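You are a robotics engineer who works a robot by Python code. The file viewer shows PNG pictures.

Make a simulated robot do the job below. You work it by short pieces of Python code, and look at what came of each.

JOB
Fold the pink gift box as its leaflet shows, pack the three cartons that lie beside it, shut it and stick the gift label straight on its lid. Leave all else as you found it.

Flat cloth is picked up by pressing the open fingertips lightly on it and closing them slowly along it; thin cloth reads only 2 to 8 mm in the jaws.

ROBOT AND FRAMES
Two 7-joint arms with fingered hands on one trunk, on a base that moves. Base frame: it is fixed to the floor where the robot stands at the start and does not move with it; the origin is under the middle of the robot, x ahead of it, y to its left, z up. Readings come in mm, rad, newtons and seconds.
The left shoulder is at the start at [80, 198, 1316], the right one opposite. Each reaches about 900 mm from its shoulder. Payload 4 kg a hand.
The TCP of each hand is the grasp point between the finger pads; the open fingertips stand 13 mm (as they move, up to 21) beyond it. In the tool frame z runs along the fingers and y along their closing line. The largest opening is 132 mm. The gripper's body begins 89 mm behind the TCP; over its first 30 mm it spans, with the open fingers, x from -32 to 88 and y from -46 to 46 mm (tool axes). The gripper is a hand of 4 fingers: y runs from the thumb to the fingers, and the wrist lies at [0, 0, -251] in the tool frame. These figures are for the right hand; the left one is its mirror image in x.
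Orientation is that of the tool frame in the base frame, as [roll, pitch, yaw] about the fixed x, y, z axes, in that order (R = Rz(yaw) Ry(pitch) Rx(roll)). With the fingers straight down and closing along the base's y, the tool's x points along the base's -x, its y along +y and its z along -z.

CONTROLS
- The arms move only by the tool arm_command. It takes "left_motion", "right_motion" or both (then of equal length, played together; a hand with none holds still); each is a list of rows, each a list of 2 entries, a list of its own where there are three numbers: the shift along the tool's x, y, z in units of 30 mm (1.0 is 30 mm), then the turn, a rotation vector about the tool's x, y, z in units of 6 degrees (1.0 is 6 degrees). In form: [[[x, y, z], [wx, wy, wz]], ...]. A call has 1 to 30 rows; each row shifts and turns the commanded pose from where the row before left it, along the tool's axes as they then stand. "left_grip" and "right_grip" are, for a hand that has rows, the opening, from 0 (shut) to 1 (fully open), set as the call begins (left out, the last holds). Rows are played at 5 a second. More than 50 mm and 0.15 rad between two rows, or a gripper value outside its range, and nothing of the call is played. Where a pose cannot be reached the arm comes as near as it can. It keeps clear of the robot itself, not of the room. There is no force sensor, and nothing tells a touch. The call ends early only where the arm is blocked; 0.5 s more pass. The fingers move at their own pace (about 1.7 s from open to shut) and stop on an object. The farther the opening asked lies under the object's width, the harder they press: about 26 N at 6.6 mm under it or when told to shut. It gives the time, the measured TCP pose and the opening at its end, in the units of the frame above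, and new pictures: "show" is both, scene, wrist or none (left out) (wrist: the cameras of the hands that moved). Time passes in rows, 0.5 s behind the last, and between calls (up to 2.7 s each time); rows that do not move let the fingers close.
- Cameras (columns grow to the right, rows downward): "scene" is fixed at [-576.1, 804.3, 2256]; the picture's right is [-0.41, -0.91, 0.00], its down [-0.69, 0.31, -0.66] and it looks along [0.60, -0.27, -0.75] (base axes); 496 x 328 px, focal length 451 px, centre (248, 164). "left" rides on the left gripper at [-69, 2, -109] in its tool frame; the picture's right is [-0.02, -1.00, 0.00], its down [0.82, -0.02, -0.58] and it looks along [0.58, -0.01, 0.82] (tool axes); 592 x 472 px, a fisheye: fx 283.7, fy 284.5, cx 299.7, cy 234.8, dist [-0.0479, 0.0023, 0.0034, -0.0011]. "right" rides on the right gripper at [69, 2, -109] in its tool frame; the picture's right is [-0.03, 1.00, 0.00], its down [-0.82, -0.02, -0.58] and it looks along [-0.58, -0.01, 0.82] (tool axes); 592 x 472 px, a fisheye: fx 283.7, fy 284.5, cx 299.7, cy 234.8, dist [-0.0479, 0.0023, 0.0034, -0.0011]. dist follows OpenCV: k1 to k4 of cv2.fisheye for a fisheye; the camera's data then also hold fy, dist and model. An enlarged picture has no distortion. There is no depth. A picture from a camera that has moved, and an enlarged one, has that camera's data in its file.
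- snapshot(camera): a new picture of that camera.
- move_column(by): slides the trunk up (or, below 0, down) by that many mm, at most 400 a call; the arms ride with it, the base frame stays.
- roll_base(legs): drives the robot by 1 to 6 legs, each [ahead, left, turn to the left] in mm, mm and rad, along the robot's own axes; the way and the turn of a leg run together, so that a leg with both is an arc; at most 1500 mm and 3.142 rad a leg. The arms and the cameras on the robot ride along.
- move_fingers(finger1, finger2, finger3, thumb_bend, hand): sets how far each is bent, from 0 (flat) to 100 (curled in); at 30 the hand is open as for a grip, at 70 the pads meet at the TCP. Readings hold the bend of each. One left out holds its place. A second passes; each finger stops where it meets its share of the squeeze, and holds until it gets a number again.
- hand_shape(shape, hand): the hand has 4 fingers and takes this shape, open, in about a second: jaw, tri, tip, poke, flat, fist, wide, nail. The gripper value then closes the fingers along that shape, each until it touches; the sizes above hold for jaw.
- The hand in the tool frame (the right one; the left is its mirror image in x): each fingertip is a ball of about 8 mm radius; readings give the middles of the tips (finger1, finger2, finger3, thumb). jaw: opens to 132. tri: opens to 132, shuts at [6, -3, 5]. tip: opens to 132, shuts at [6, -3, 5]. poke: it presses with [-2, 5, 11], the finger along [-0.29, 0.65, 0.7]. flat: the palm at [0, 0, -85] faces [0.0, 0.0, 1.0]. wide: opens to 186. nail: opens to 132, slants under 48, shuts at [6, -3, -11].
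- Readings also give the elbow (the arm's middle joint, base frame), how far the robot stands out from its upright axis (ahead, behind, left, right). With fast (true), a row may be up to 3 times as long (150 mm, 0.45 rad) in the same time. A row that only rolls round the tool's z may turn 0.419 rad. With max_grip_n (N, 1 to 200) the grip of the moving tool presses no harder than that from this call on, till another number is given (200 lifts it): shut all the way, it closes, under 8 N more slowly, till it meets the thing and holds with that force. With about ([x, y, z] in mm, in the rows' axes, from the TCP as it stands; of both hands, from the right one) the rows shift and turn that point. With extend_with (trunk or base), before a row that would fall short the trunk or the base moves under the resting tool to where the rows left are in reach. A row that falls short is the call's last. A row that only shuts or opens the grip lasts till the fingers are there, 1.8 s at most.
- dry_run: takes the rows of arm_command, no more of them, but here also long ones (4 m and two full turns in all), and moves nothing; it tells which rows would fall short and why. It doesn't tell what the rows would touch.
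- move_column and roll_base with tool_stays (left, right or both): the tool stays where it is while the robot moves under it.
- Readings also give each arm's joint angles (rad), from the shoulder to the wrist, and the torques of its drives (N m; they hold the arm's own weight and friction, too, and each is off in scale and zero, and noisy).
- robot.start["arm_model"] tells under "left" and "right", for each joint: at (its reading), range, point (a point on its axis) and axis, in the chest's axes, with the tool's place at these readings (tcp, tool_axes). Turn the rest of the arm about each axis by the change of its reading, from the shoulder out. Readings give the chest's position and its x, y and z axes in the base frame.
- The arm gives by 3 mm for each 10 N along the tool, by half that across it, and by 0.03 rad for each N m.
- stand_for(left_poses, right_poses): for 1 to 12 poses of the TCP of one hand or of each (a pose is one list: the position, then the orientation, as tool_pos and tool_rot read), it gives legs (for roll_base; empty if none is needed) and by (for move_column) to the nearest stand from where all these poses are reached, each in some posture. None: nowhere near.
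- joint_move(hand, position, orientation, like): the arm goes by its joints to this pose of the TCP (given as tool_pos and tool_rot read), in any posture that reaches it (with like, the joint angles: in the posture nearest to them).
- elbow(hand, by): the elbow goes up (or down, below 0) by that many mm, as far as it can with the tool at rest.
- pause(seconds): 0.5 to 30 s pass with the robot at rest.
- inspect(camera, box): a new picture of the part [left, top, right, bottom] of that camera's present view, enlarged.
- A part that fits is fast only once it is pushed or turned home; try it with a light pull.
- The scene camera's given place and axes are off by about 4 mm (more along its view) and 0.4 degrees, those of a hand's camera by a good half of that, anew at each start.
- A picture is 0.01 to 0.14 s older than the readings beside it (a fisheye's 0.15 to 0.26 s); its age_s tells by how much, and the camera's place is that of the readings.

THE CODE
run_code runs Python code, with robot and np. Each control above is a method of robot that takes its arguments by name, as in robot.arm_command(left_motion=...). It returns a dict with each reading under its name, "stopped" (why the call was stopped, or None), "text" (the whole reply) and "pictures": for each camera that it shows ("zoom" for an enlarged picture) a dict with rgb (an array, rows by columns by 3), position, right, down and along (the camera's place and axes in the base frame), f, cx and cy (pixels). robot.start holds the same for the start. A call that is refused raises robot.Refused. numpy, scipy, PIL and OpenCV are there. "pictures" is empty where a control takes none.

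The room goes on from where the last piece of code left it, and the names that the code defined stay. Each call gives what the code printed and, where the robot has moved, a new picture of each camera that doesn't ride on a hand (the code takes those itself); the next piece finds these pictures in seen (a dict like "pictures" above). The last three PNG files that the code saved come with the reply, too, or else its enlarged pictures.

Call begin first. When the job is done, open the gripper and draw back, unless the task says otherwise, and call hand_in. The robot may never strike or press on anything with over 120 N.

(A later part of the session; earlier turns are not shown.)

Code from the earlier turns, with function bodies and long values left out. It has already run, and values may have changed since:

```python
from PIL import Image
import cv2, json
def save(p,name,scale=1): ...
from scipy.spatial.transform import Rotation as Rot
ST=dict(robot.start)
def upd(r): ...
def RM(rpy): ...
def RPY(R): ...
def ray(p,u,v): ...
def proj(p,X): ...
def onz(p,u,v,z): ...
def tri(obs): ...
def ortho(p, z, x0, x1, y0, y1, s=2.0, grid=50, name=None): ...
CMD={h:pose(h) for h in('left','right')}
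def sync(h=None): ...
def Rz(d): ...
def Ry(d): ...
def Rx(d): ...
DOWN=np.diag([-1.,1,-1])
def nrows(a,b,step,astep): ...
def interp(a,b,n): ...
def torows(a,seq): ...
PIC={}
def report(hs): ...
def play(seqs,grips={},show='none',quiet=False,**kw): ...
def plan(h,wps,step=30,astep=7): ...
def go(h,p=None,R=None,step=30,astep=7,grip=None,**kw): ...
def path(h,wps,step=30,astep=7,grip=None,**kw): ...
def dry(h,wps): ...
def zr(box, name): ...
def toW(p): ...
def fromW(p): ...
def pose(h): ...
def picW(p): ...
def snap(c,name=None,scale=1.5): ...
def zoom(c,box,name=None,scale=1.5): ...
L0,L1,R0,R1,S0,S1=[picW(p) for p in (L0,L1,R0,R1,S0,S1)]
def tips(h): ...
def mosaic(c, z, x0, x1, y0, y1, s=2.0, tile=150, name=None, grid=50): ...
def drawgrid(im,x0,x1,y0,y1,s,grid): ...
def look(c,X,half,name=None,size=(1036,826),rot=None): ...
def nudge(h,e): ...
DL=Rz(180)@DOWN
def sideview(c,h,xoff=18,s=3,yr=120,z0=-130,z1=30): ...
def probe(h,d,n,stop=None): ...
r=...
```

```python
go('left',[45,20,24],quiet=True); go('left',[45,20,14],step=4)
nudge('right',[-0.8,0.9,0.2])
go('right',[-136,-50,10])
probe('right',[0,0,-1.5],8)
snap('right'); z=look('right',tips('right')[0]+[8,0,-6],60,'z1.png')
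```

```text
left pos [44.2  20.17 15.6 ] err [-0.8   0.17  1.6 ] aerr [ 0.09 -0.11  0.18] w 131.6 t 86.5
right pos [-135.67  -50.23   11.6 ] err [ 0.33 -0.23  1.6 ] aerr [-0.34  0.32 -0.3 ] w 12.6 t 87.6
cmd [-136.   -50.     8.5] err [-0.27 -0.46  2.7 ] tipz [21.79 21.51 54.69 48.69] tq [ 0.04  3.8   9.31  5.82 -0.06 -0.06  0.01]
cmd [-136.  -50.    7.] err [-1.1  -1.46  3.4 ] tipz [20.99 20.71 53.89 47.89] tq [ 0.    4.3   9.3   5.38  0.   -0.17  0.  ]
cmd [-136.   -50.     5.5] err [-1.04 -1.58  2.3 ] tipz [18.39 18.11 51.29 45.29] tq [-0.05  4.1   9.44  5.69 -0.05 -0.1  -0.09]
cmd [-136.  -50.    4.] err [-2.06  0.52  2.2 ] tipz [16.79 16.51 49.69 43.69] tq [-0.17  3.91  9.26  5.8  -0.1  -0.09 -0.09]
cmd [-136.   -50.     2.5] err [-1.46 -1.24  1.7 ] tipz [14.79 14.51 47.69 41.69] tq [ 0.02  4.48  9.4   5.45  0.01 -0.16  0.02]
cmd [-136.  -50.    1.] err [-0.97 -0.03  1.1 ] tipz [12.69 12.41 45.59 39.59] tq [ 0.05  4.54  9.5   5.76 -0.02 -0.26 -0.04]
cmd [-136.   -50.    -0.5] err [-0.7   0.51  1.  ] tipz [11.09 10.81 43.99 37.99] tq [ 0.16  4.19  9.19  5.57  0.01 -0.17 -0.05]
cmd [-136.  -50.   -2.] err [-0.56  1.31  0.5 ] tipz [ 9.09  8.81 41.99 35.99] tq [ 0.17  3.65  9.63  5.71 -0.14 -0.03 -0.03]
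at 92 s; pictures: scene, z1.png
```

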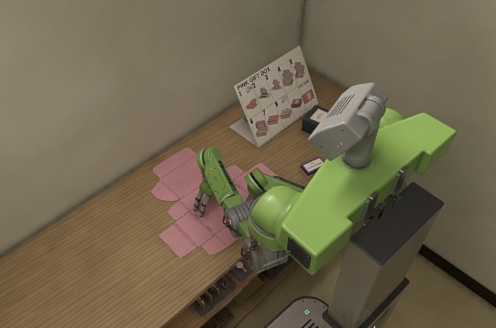

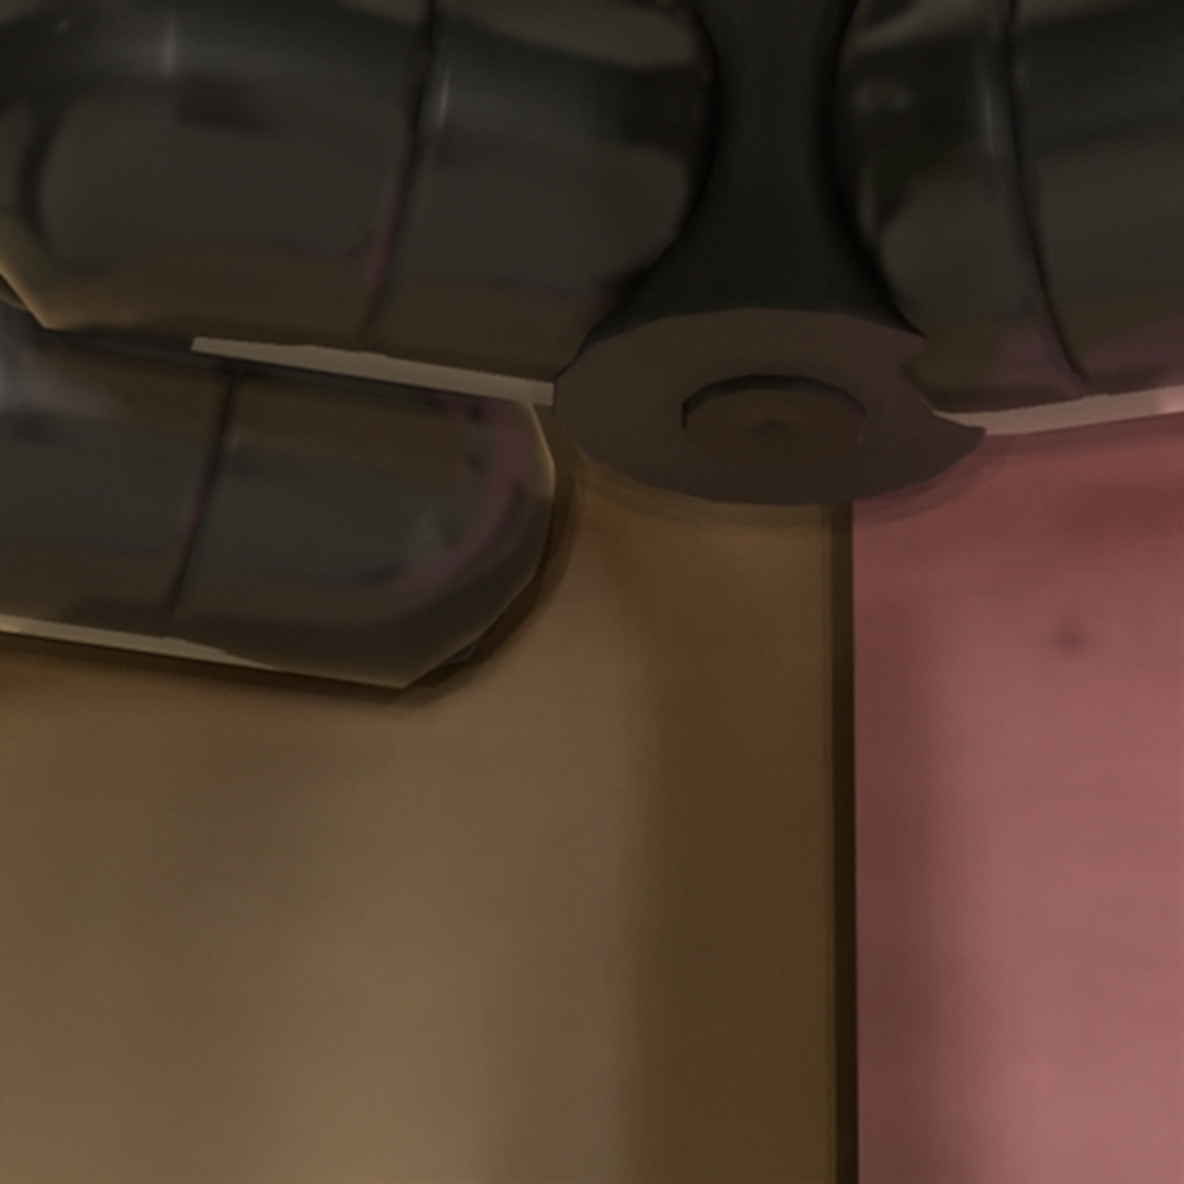

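```python
print(ST['left_joint torques'],pose('left')[0])
probe('right',[0,0,-1.2],4)
print(ST['right_fingertips'])
```

```text
[-1.23, 10.37, 14.37, 7.39, -0.14, -0.05, -0.07] [44.35 20.33 15.5 ]
cmd [-136.   -50.    -3.2] err [-0.51 -0.91  1.1 ] tipz [ 8.49  8.21 41.39 35.39] tq [ 0.34  4.42  9.61  5.73 -0.07 -0.05 -0.01]
cmd [-136.   -50.    -4.4] err [-0.88 -0.06  2.4 ] tipz [ 8.59  9.   41.49 35.49] tq [ 0.31  4.26  8.95  4.85 -0.19 -0.27 -0.06]
cmd [-136.   -50.    -5.6] err [-1.2  -0.07  3.2 ] tipz [ 8.15  8.64 41.13 35.06] tq [-0.01  3.8   8.12  4.25 -0.21 -0.1  -0.02]
cmd [-136.   -50.    -6.8] err [-0.25 -1.41  4.1 ] tipz [ 7.91  8.4  40.87 34.82] tq [ 0.19  3.73  7.93  4.32 -0.33 -0.52 -0.07]
[[18.0, 27.4, -10.4], [-18.4, 27.0, -11.0], [-17.3, 22.1, -43.5], [18.3, 28.9, -37.3]]
at 95 s; pictures: scene
```

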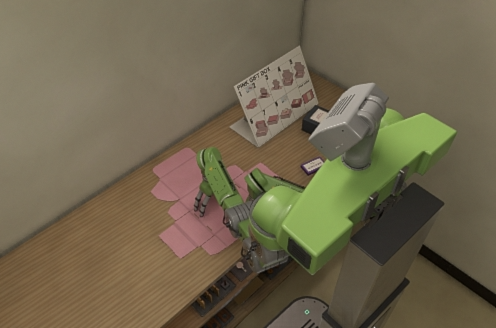

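```python
probe('left',[0,0,-1.5],2)
go('right',[-136,-50,-4.5],quiet=True)
go('right',[-128,-50,-4.5],step=3,quiet=True)
probe('right',[2,0,0],5)
print(ST['right_fingertips'])
snap('right','r.png'); z=look('right',tips('right')[0]+[8,-10,-6],60,'z1.png')
```

```text
cmd [45.  20.  12.5] err [-1.02  0.13  2.6 ] tipz [ 9.33 10.71  9.87 10.2 ] tq [-2.13  9.53 12.62  6.76  0.05  0.03  0.11]
cmd [45. 20. 11.] err [-1.36 -0.6   3.4 ] tipz [8.55 9.22 9.26 9.58] tq [-1.51  9.56 12.06  6.44  0.24  0.38 -0.03]
cmd [-126.   -50.    -4.5] err [-1.28 -0.85  2.  ] tipz [ 8.11  9.2  41.07 35.02] tq [ 0.82  4.03  7.84  4.4  -0.7  -0.69 -0.05]
cmd [-124.   -50.    -4.5] err [-0.81  0.68  1.7 ] tipz [ 7.81  8.9  40.77 34.72] tq [ 0.    3.55  8.54  5.13 -0.37 -0.54 -0.01]
cmd [-122.   -50.    -4.5] err [ 0.53 -0.36  1.9 ] tipz [ 7.95  9.04 40.93 34.86] tq [ 0.48  4.15  9.06  5.17 -0.37 -0.53 -0.01]
cmd [-120.   -50.    -4.5] err [-1.78 -0.68  2.1 ] tipz [ 8.21  8.21 41.17 35.12] tq [-0.05  4.7   8.9   5.17 -0.35 -0.7  -0.05]
cmd [-118.   -50.    -4.5] err [-1.86 -0.23  1.7 ] tipz [ 9.52  7.81 40.77 34.72] tq [ 0.93  5.57  8.68  5.09 -0.69 -1.07 -0.02]
[[18.2, 29.2, -12.1], [-18.1, 28.9, -10.5], [-17.3, 22.1, -43.5], [18.3, 28.9, -37.3]]
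at 102 s; pictures: scene, r.png, z1.png
```

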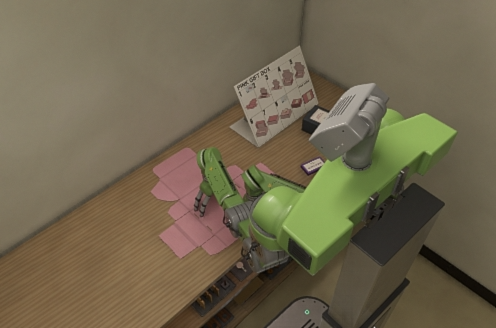

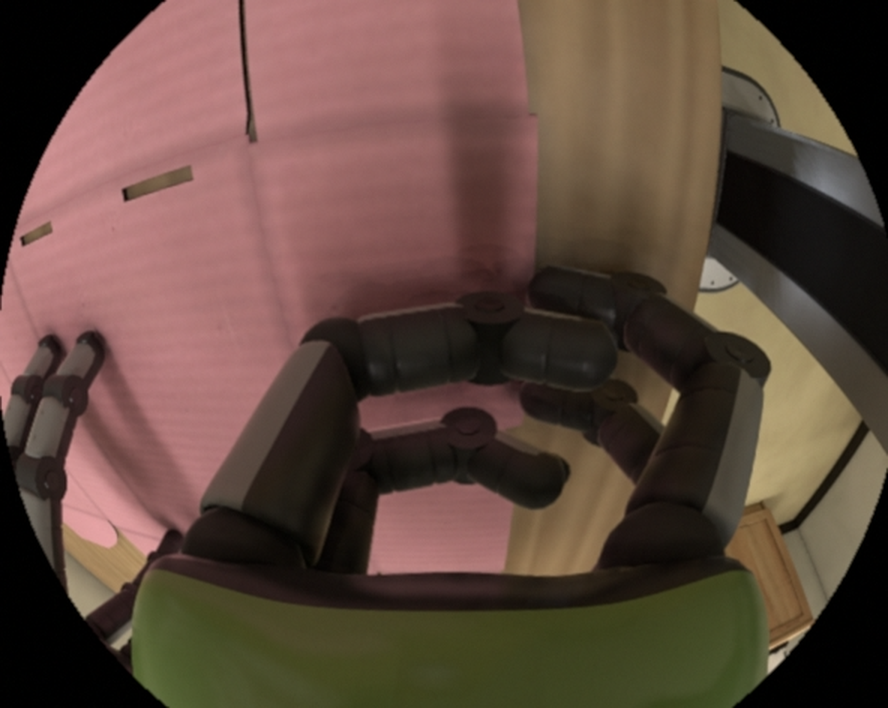

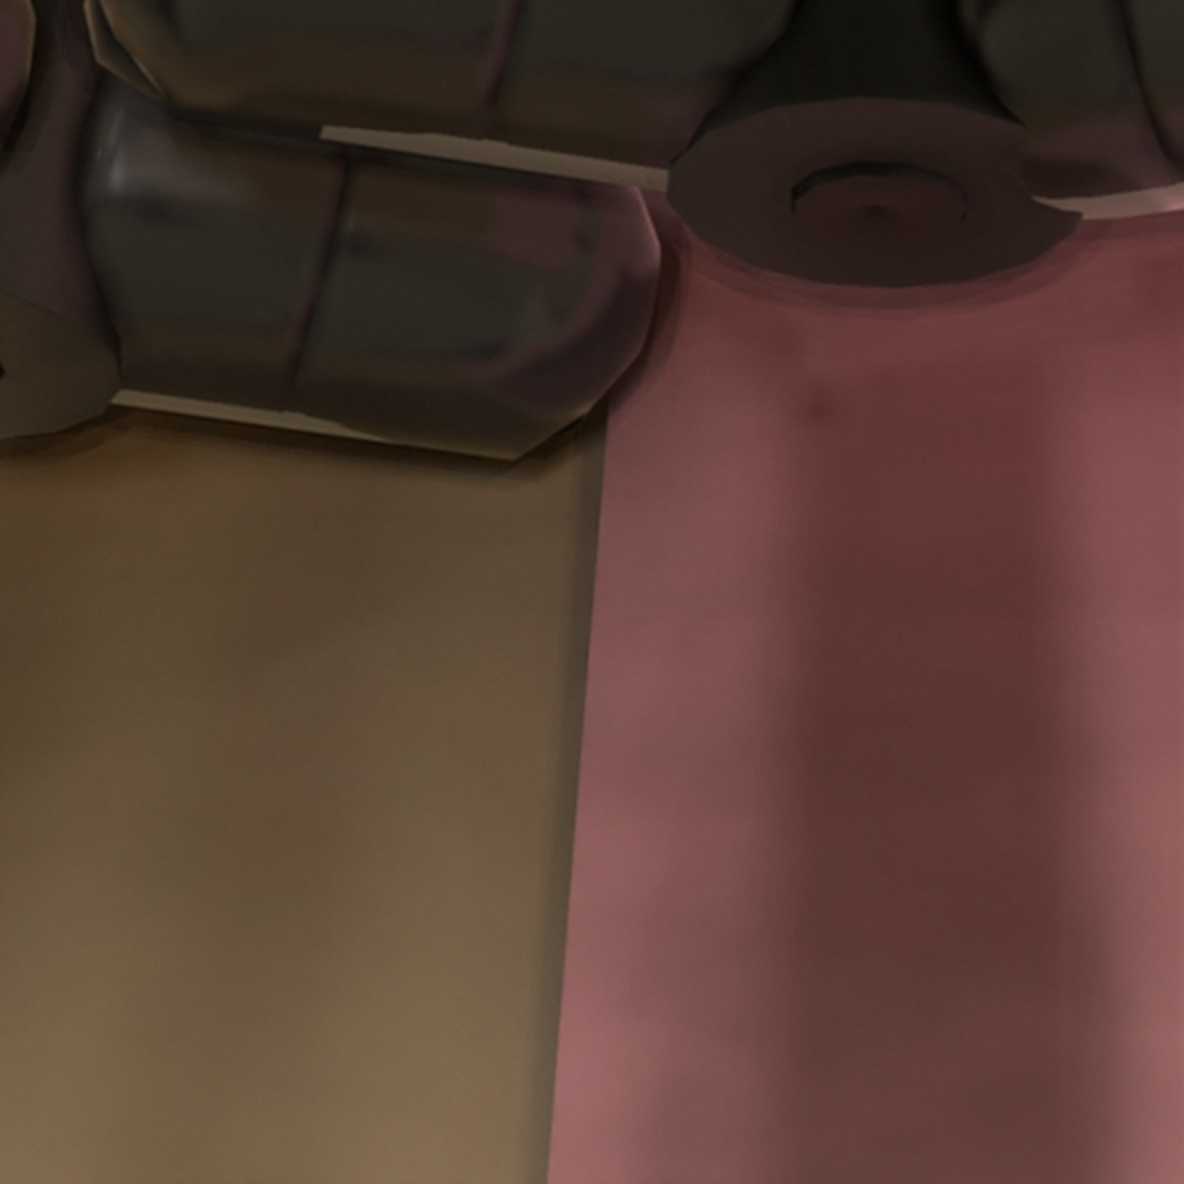

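```python
probe('right',[2,0,0],1)
def arcpts(p0,hinge,axis,contact,angs):
    # translate TCP so that the contact point rotates about the hinge
    out=[]
    for a in angs:
        c=np.array(hinge)+Rot.from_rotvec(np.radians(a)*np.array(axis,float)).apply(np.array(contact)-np.array(hinge))
        out.append(p0+c-np.array(contact))
    return out
P0=CMD['right'][0].copy(); Rr=CMD['right'][1]
seq=[(p,Rr) for p in arcpts(P0,[-71,0,1],[0,1,0],[-146,0,1],np.arange(1.5,16.6,1.5))]
play({'right':seq}); print(ST['right_fingertips'],ST['right_joint torques'])
snap('right','r.png'); S=snap('scene'); z=look('scene',[-100,0,0],50,'z1.png')
```

```text
cmd [-116.   -50.    -4.5] err [-2.76 -0.05  1.9 ] tipz [ 9.79  8.75 41.   34.99] tq [ 0.6   5.49  9.26  4.77 -0.89 -1.47  0.  ]
right pos [-112.09  -49.82   17.4 ] err [0.82 0.18 0.6 ] aerr [-0.29  0.15 -0.35] w 12.8 t 105.0
[[18.6, 27.8, -11.2], [-18.2, 26.0, -11.3], [-17.3, 22.1, -43.5], [18.3, 28.9, -37.3]] [-0.14, 5.05, 9.58, 5.45, -0.16, -0.06, -0.01]
at 105 s; pictures: scene, r.png, z1.png
```

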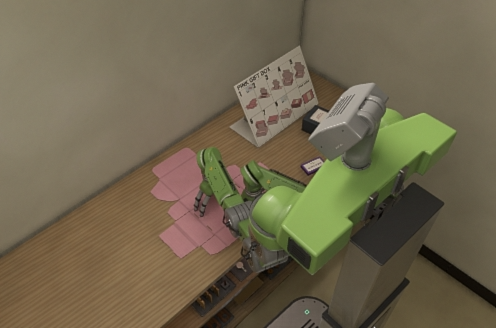

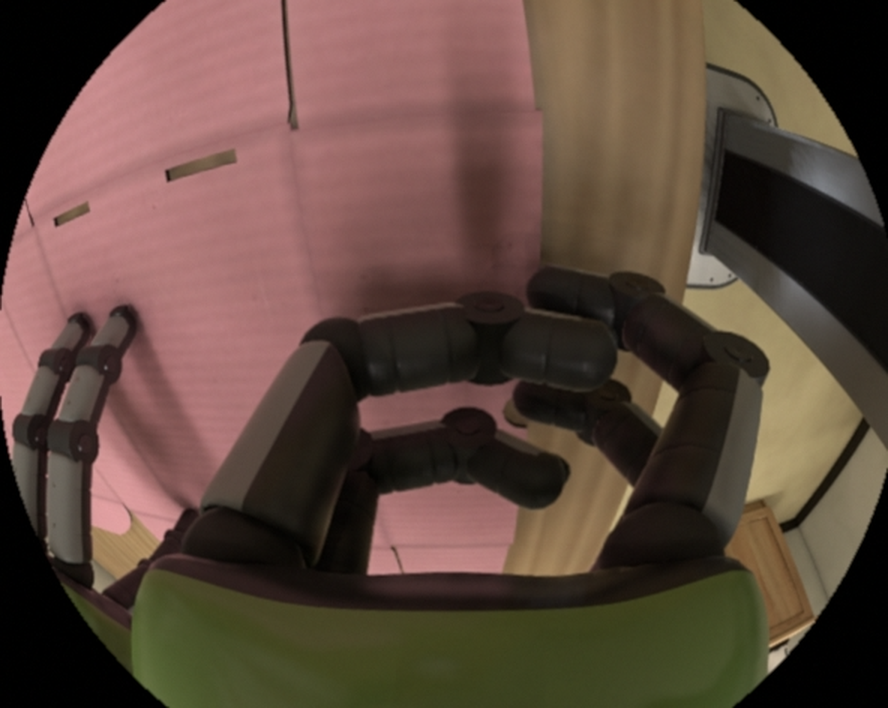

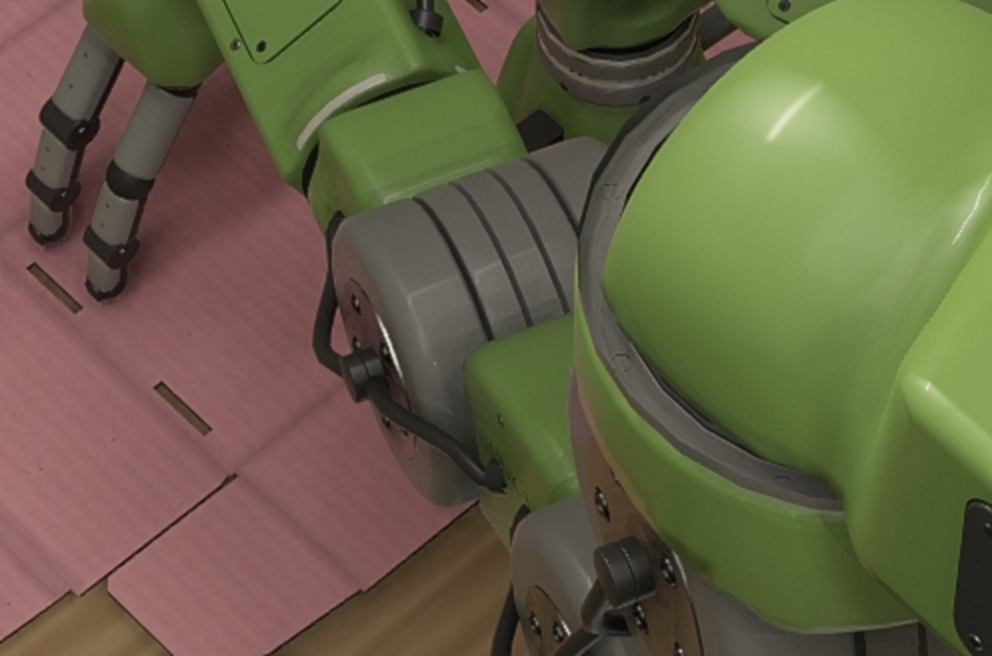

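```python
BX=dict(x=4.1,y=-2.6,yaw=0.82,z=2.0)
ANG=dict(F=0,B=0,FL=0,FR=0,BL=0,BR=0,L=0,R=0,L1=0,L2=0,R1=0,R2=0,lid=0,DL=0,DR=0,T=0)
HD,HW,HH=75.5,117.0,76.0
def T4(R=np.eye(3),t=(0,0,0)):
    M=np.eye(4);M[:3,:3]=R;M[:3,3]=t;return M
def model(ang=None,bx=None):
    a=dict(ANG); a.update(ang or {}); b=dict(BX); b.update(bx or {})
    # every panel: local x away from its hinge, y along the hinge, z = inner face normal
    B=T4(Rz(b['yaw']),(b['x'],b['y'],b['z'])); F={}; P={}
    def ch(par,t,yaw,an): return par@T4(Rz(yaw),t)@T4(Ry(-an))
    F['floor']=B; P['floor']=[(-HD,-HW),(HD,-HW),(HD,HW),(-HD,HW)]
    for i,(sx,sy) in enumerate([(1,1),(1,-1),(-1,1),(-1,-1)]):
        F['s%d'%i]=B; P['s%d'%i]=[(sx*24.3,sy*109),(sx*55.3,sy*109),(sx*55.3,sy*113.5),(sx*24.3,sy*113.5)]
    F['F']=ch(B,(-HD,0,0),180,a['F']); P['F']=[(0,-114.5),(75,-114.5),(75,-10.5),(68,-9),(64.5,0),(68,9),(75,10.5),(75,114.5),(0,114.5)]
    F['B']=ch(B,(HD,0,0),0,a['B']); P['B']=[(0,-114.5),(76.5,-114.5),(76.5,114.5),(0,114.5)]
    ear=[(0,2),(66,2),(71,6),(71,57),(46,70.5),(0,73.5)]
    for n,par,s in(('FL','F',-1),('FR','F',1),('BL','B',1),('BR','B',-1)):
        F[n]=ch(F[par],(0,s*114.5,0),90*s,a[n]); P[n]=[(x,-s*y) for x,y in ear]
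    for n,s in(('L',1),('R',-1)):
        F[n]=ch(B,(0,s*HW,0),90*s,a[n]); P[n]=[(0,-76.5),(77,-76.5),(77,76.5),(0,76.5)]
        F[n+'1']=ch(F[n],(77,0,0),0,a[n+'1']); P[n+'1']=[(0,-72.5),(8,-72.5),(8,72.5),(0,72.5)]
        F[n+'2']=ch(F[n+'1'],(8,0,0),0,a[n+'2']); P[n+'2']=[(0,-72.5),(73.5,-69.5),(73.5,-54),(76.5,-53),(76.5,-27),(73.5,-26),(73.5,26),(76.5,27),(76.5,53),(73.5,54),(73.5,69.5),(0,72.5)]
    F['lid']=ch(F['B'],(76.5,0,0),0,a['lid']); P['lid']=[(0,-106.5),(149,-106.5),(149,106.5),(0,106.5)]
    dust=[(0,2),(10,3),(22,8.5),(33,18),(48,36),(67,65),(67,117),(0,143)]
    for n,s in(('DL',1),('DR',-1)):
        F[n]=ch(F['lid'],(0,s*106.5,0),90*s,a[n]); P[n]=[(x,-s*y) for x,y in dust]
    F['T']=ch(F['lid'],(149,0,0),0,a['T']); P['T']=[(0,-104),(50,-102),(62,-97),(67,-85),(67,85),(62,97),(50,102),(0,104)]
    return F,{n:(F[n]@np.array([[x,y,0,1] for x,y in P[n]]).T).T[:,:3] for n in P}
def overlay(p,name=None,scale=2,ang=None,bx=None,rot=False,only=None,pts=()):
    im=cv2.resize(np.asarray(p['rgb']).astype(np.uint8),None,fx=scale,fy=scale,interpolation=cv2.INTER_CUBIC)
    F,P=model(ang,bx)
    for n,Q in P.items():
        if only and n not in only: continue
        Q=np.vstack([Q,Q[:1]])
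        for i in range(len(Q)-1):
            L=np.linspace(Q[i],Q[i+1],8)
            if ((L-p['position'])@p['along']).min()<5: continue
            uv=(proj(p,L)+0.0)*scale
            cv2.polylines(im,[(uv*8).clip(-1e6,1e6).astype(np.int32)],False,(0,255,255),1,cv2.LINE_AA,3)
    for X in pts:
        u,v=proj(p,X)[0]*scale; cv2.circle(im,(int(u),int(v)),4,(255,255,0),1)
    if rot: im=np.ascontiguousarray(im[::-1,::-1])
    if name: Image.fromarray(im).save(name)
    return im
overlay(PIC['right'],'r.png',ang=dict(F=15))
overlay(L1,'l.png');
```

```text
at 105 s; pictures: r.png, l.png
```

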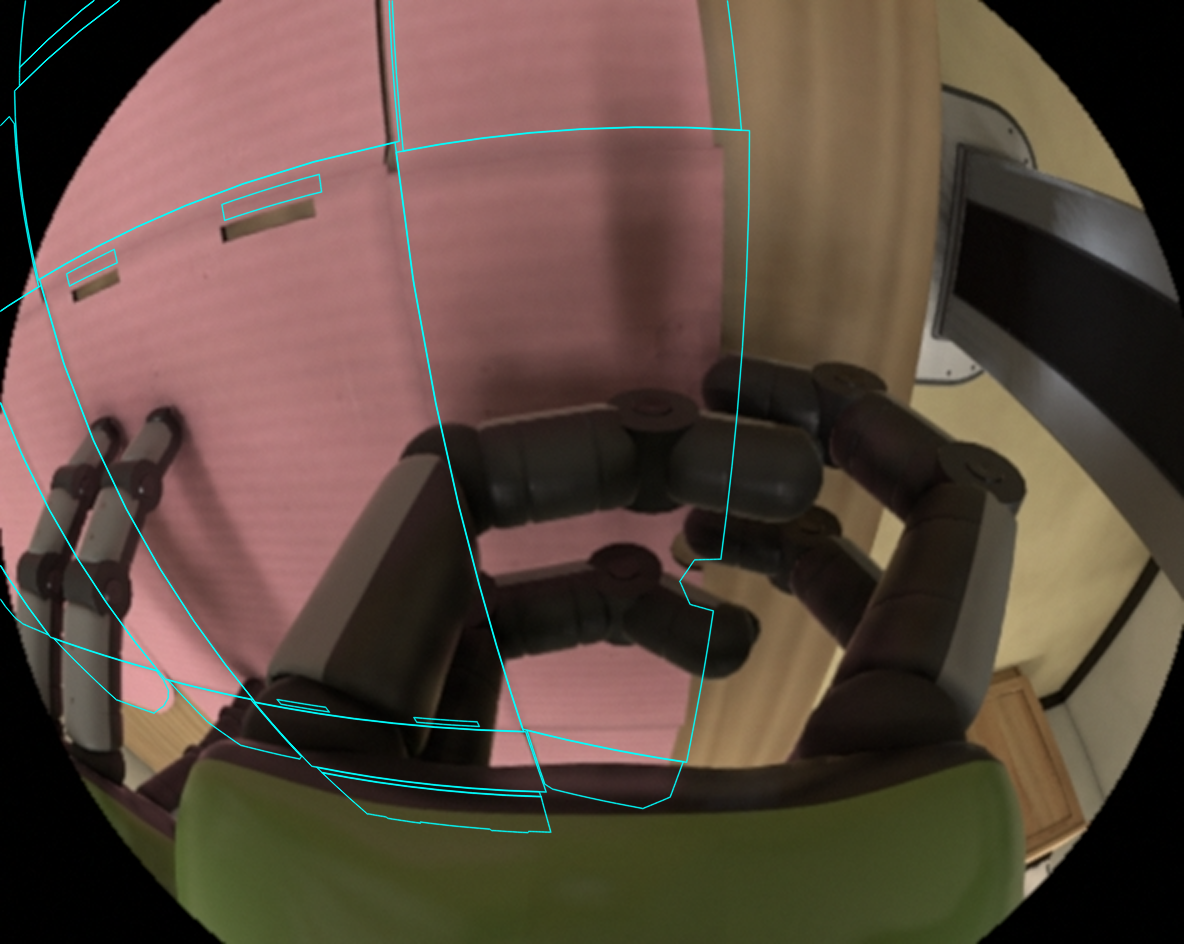

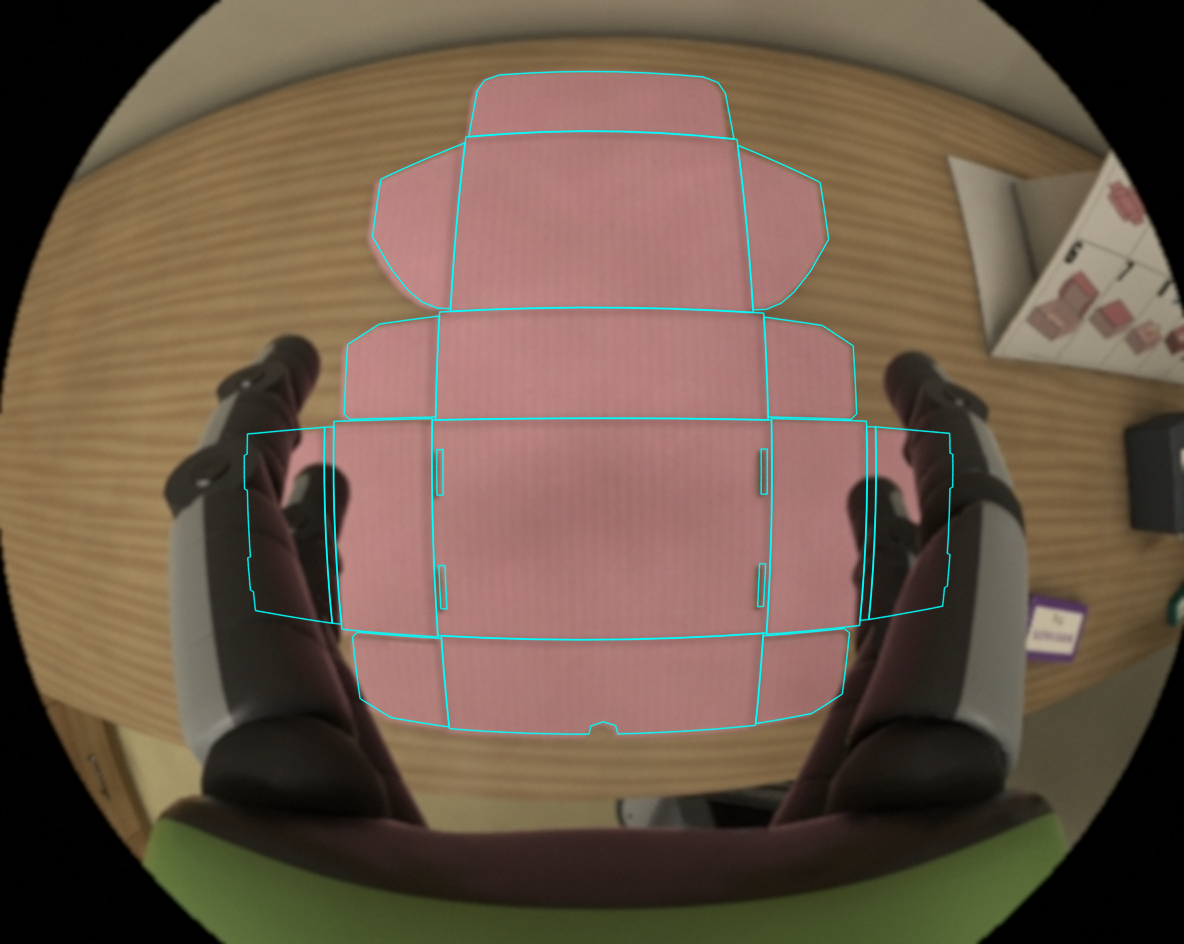

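```python
overlay(PIC['right'],'r.png',ang=dict(F=0),bx=dict(y=1))
z=look('right',[-140,-110,5],90,'z1.png')
```

```text
at 105 s; pictures: r.png, z1.png
```

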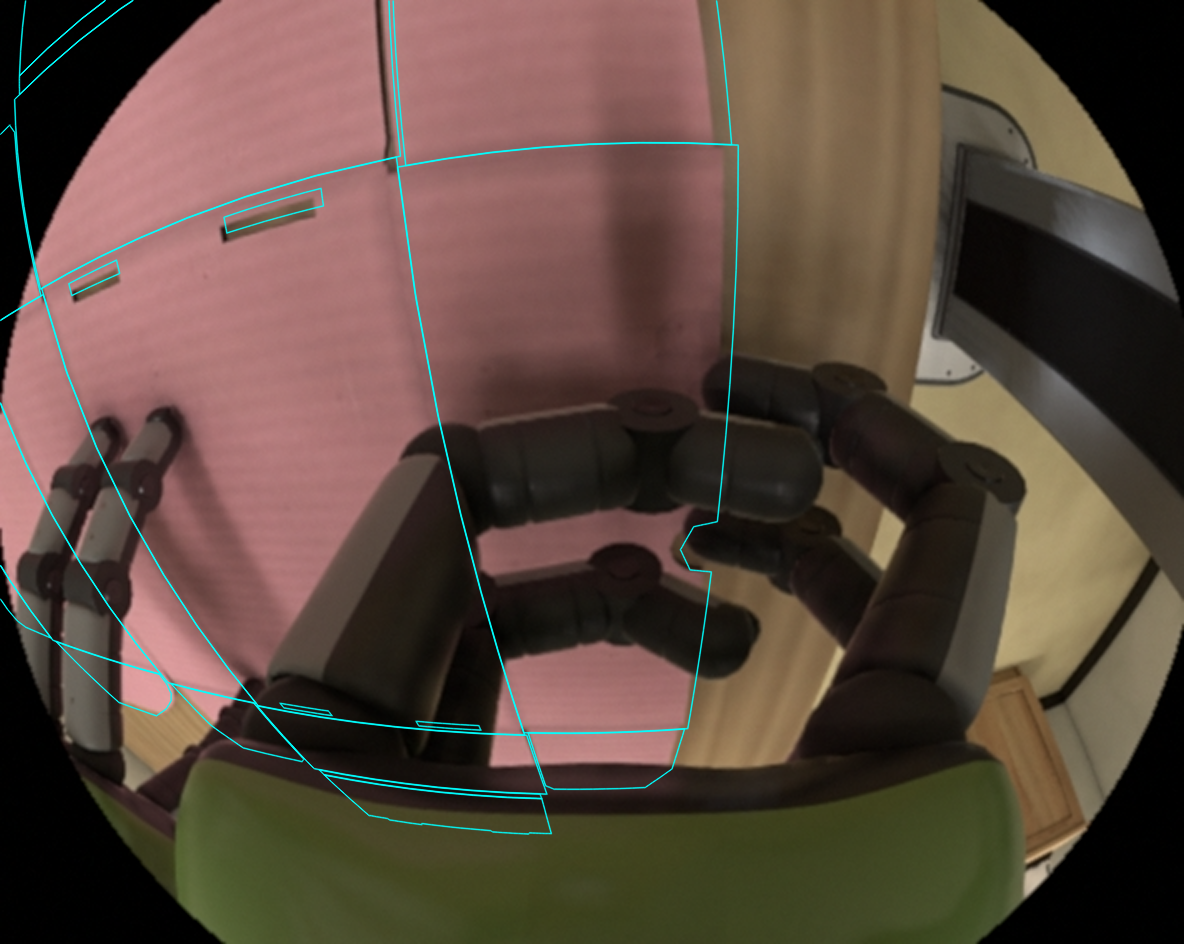

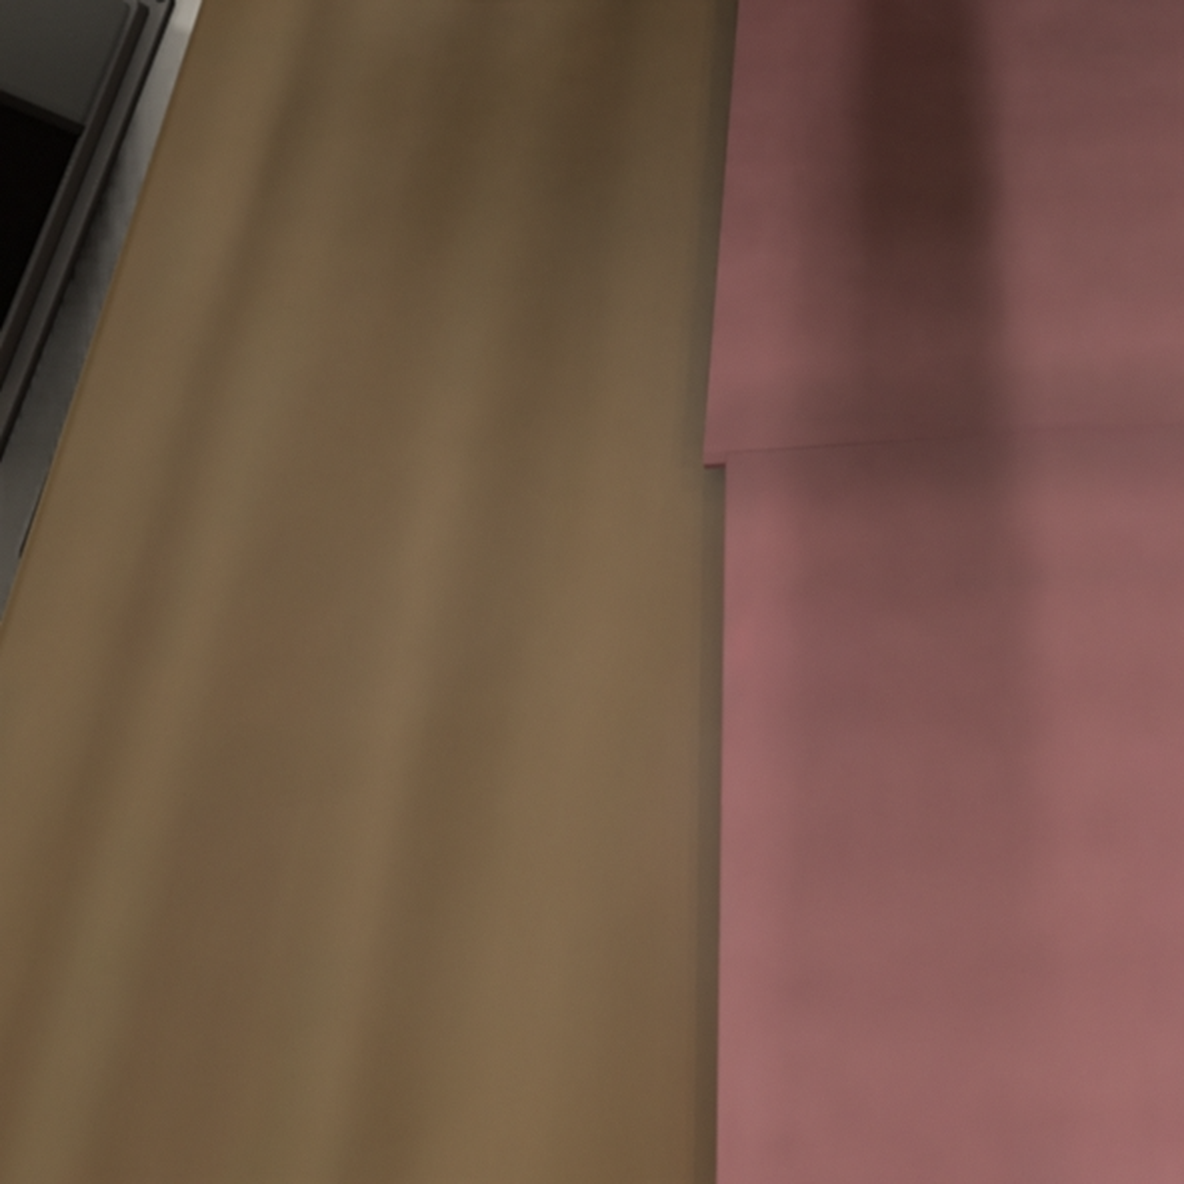

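```python
go('right',[-130,-80,70],quiet=True); upd(robot.hand_shape(shape='jaw',hand='right'))
go('left',[45,20,40],quiet=True); go('left',[-60,280,150],quiet=True)
def pinkness(im):
    im=im.astype(float); return (im[...,2]+1)/(im[...,1]+1)   # blue/green: ~1 on pink, ~0.65 on wood
def slotobs(c,dbg=None):
    upd(robot.pause(seconds=0.5)); b=snap(c); F,P=model(); out=[]
    tp=pose(c) if c!='scene' else None
    for i in range(4):
        X=P['s%d'%i].mean(0); u,v=proj(b,X)[0]
        if not(30<u<b['rgb'].shape[1]-30 and 25<v<b['rgb'].shape[0]-25): continue
        d=np.linalg.norm(X-b['position']); z=look(c,X,max(14,b['f']*32/d))
        s=6; o=ortho(z,X[2],X[0]-28,X[0]+28,X[1]-14,X[1]+14,s,grid=0)
        f=cv2.GaussianBlur(o,(0,0),1).astype(float); med=np.median(f.reshape(-1,3),0)
        m=((f[...,2]/(f[...,1]+1)<0.85*med[2]/med[1])|(f.sum(2)<0.5*med.sum())).astype(np.uint8)
        m=cv2.morphologyEx(m,cv2.MORPH_CLOSE,np.ones((7,7)))
        n,lab,st,cen=cv2.connectedComponentsWithStats(m)
        if dbg is not None: dbg.append(o)
        for k in range(1,n):
            w,h=st[k,2]/s,st[k,3]/s
            if 3<w<7.5 and 28<h<35 and st[k,4]/s/s>90:
                cx=X[0]+28-(st[k,1]+st[k,3]/2-0.5)/s
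                Xm=np.array([cx,X[1]+14-cen[k][0]/s,X[2]])
                out.append((i,Xm,b['position'].copy(),tp))
    return out
OBS={'left':[],'right':[]}
def calview(h,p,R):
    t=dry(h,[(p,R)])
    if 'every row' not in t: print('skip',p); return
    go(h,p,R,step=40,quiet=True); o=slotobs(h); OBS[h]+=o
    F,P=model(); print(h,[(i,(X-P['s%d'%i].mean(0))[:2].round(1).tolist()) for i,X,_,_ in o],pose(h)[0]-CMD[h][0])
for p,R in [([20,-110,60],Rz(90)@DOWN),([0,20,60],Rz(90)@Ry(15)@DOWN),([0,120,60],Rz(90)@DOWN),([50,110,60],Rz(20)@DOWN),([60,0,130],Ry(10)@DOWN),([40,-110,60],DOWN),([0,-110,70],Rz(-60)@DOWN),([0,-110,70],Rz(30)@Ry(-30)@DOWN),([-20,-110,70],Rz(130)@DOWN)]:
    calview('right',p,R)
```

```text
right [(0, [-0.1, -4.0]), (1, [1.4, 5.7]), (2, [3.0, -3.8]), (3, [3.7, 5.4])] [ 1.65 -1.06 -1.1 ]
right [(0, [-0.7, -1.1]), (2, [1.6, -1.6])] [-1.19  0.06 -0.3 ]
right [(0, [-1.7, 1.9]), (2, [0.3, 1.4])] [ 1.    0.24 -0.2 ]
right [(0, [1.1, 2.4]), (1, [2.4, 7.4]), (2, [2.5, 2.0])] [0.67 0.22 0.1 ]
right [(0, [1.0, 2.6]), (1, [2.3, 6.1]), (2, [1.9, 2.3]), (3, [3.4, 5.4])] [-0.78  0.83 -0.4 ]
right [(0, [2.4, 1.0]), (1, [3.6, 5.1]), (2, [3.8, 1.0]), (3, [5.3, 4.6])] [-1.43  0.47 -0.4 ]
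right [(1, [2.7, 2.8]), (3, [4.5, 2.2])] [-0.19 -0.23  0.8 ]
right [(1, [5.5, 7.5]), (2, [4.2, 6.9]), (3, [6.0, 7.0])] [-1.53  0.19  0.9 ]
right [(1, [0.2, 3.7]), (2, [0.4, -4.1]), (3, [1.9, 3.2])] [-1.43  0.52  1.  ]
at 135 s; pictures: scene, 227_zoom.png, 228_zoom.png, 229_zoom.png
```

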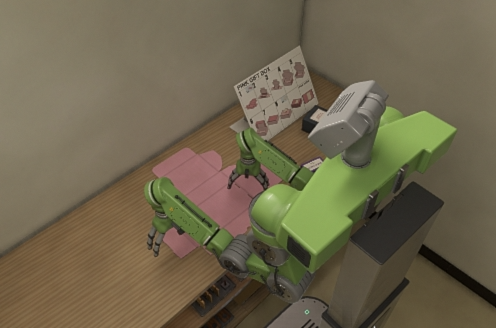

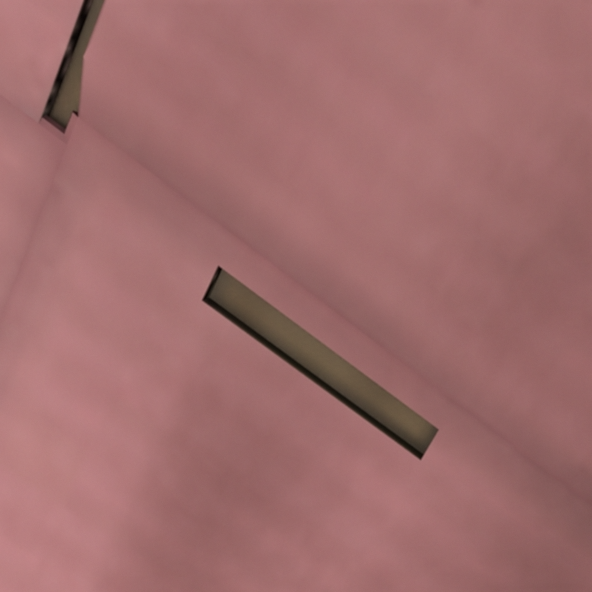

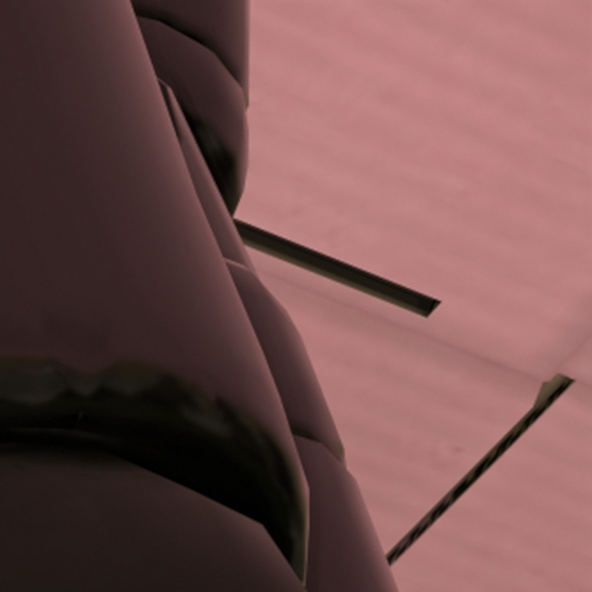

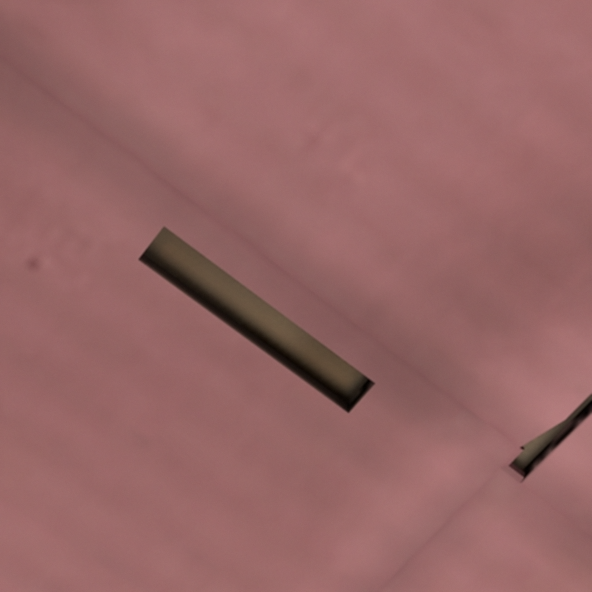

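```python
go('right',[-60,-280,150],DOWN,quiet=True)
for p,R in [([40,110,60],DL),([60,0,130],Ry(10)@DL),([50,-110,60],Rz(-20)@DL),([0,-120,60],Rz(-90)@DL),([0,-20,60],Rz(-90)@Ry(15)@DL),([20,110,60],Rz(-90)@DL),([-20,110,70],Rz(-120)@DL),([0,110,70],Rz(-30)@Ry(-30)@DL),([0,110,70],Rz(60)@DL),([-40,60,100],Rz(130)@DL)]:
    calview('left',p,R)
from scipy.optimize import least_squares
def resid(q):
    r=[]
    x,y,yaw,sx,sy=q[:5]
    for k,h in enumerate(('left','right')):
        dt=q[5+6*k:8+6*k]; dr=np.radians(q[8+6*k:11+6*k])
        for i,Xm,C,(tp,tR) in OBS[h]:
            a,b=[(1,1),(1,-1),(-1,1),(-1,-1)][i]
            X=np.array([x,y,2.])+Rz(yaw)@np.array([a*sx,b*sy,0])
            d=Xm-C; d/=np.linalg.norm(d); d=tR@Rot.from_rotvec(dr).apply(tR.T@d); C2=C+tR@dt
            e=(X-C2)-d*((X-C2)@d); r+=list(e)
        r+=list(dt/3*0.7)+list(q[8+6*k:11+6*k]/0.3*0.7)
    return np.array(r)
sol=least_squares(resid,[4,-2,0.8,39.8,111.2]+[0]*12); print(sol.x, np.sqrt(np.mean(sol.fun**2)))
snap('scene','s.png')
```

```text
left [(0, [1.8, 0.1]), (1, [3.8, -3.4]), (2, [0.3, -0.7]), (3, [2.4, -4.2])] [ 1.94  0.11 -2.5 ]
left [(0, [1.4, 5.3]), (1, [3.0, 3.2]), (2, [0.4, 4.7]), (3, [2.2, 2.5])] [ 2.07  0.88 -1.8 ]
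left [(0, [0.9, 9.4]), (1, [3.2, 4.7]), (3, [1.5, 3.7])] [ 0.17 -0.31 -1.7 ]
left [(1, [4.9, 3.0]), (3, [3.0, 2.3])] [ 0.34 -0.97  1.  ]
left [(1, [4.1, -1.3]), (3, [2.4, -1.7])] [0.04 1.97 0.4 ]
left [(0, [1.4, -0.6]), (1, [3.6, -5.3]), (2, [-0.5, -1.5]), (3, [1.8, -6.0])] [ 0.22 -0.35 -2.7 ]
left [(0, [1.9, -1.9]), (2, [-0.1, -2.5]), (3, [1.6, -7.3])] [-0.04  1.19 -0.4 ]
left [(0, [1.7, 1.6]), (2, [-0.1, 0.7]), (3, [1.8, -1.7])] [ 0.7  -0.14  0.4 ]
left [(0, [1.1, 0.4]), (2, [-0.3, -0.1])] [ 0.25  0.11 -0.3 ]
left [(0, [2.2, 2.2]), (2, [1.2, 1.7])] [-1.73 -0.61  1.2 ]
[  5.86  -0.63   1.45  39.22 109.37   1.34  -0.27   6.19  -0.26  -0.03  -0.1    3.59  -0.44  -0.4    0.29  -0.57  -0.28] 0.4776062051453531
at 165 s; pictures: scene, s.png
```

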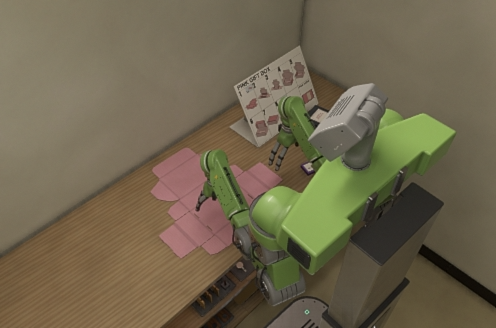

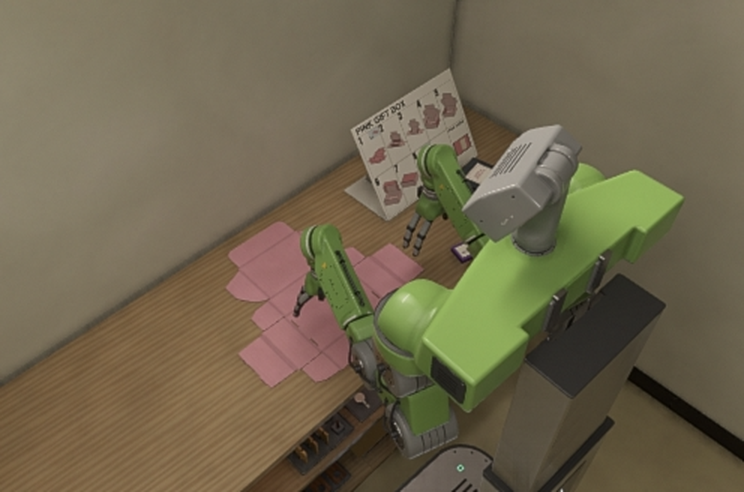

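```python
CAL={'left':(sol.x[5:8].copy(),np.radians(sol.x[8:11])),'right':(sol.x[11:14].copy(),np.radians(sol.x[14:17]))}
def calib(p,c):
    if c in CAL:
        tp,tR=pose(c); dt,dr=CAL[c]; M=tR@Rot.from_rotvec(dr).as_matrix()@tR.T
        p['position']=p['position']+tR@dt
        for k in('right','down','along'): p[k]=M@p[k]
    return p
def snap(c,name=None,scale=1.5):
    p=calib(picW(robot.snapshot(camera=c)['pictures'][c]),c); PIC[c]=p
    if name: save(p,name,scale)
    return p
def zoom(c,box,name=None,scale=1.5):
    p=calib(picW(robot.inspect(camera=c,box=[int(b) for b in box])['pictures']['zoom']),c)
    if name: save(p,name,scale)
    return p
BX.update(x=5.86,y=-0.63,yaw=1.45)
def orthoB(p,x0,x1,y0,y1,s,z=0):
    # view in the box's own frame
    q=dict(p); R=Rz(BX['yaw']); o=np.array([BX['x'],BX['y'],BX['z']])
    q['position']=R.T@(p['position']-o)
    for k in('right','down','along'): q[k]=R.T@p[k]
    im=ortho(q,z,x0,x1,y0,y1,s,grid=0); drawgrid(im,x0,x1,y0,y1,s,20); return im
def inB(X): return Rz(BX['yaw'])@np.array(X,float)+np.array([BX['x'],BX['y'],BX['z']])
go('left',[-90,160,150],Ry(-25)@DOWN) if 'every' in dry('left',[([-90,160,150],Ry(-25)@DOWN)]) else print('no')
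upd(robot.pause(seconds=.5)); snap('left')
z=look('left',inB([0,180,0]),170); Image.fromarray(orthoB(z,-160,170,80,290,4)).save('a.png')
go('left',[140,70,130],Ry(-30)@DOWN); upd(robot.pause(seconds=.5)); snap('left')
z=look('left',inB([250,80,0]),170); Image.fromarray(orthoB(z,130,390,-20,200,4)).save('b.png')
```

```text
left pos [-89.14 161.72 150.2 ] err [0.86 1.72 0.2 ] aerr [-0.19 -0.1   0.01] w 131.6 t 166.6
left pos [140.32  67.84 131.4 ] err [ 0.32 -2.16  1.4 ] aerr [0.08 0.32 0.08] w 131.6 t 169.3
at 170 s; pictures: scene, a.png, b.png
```

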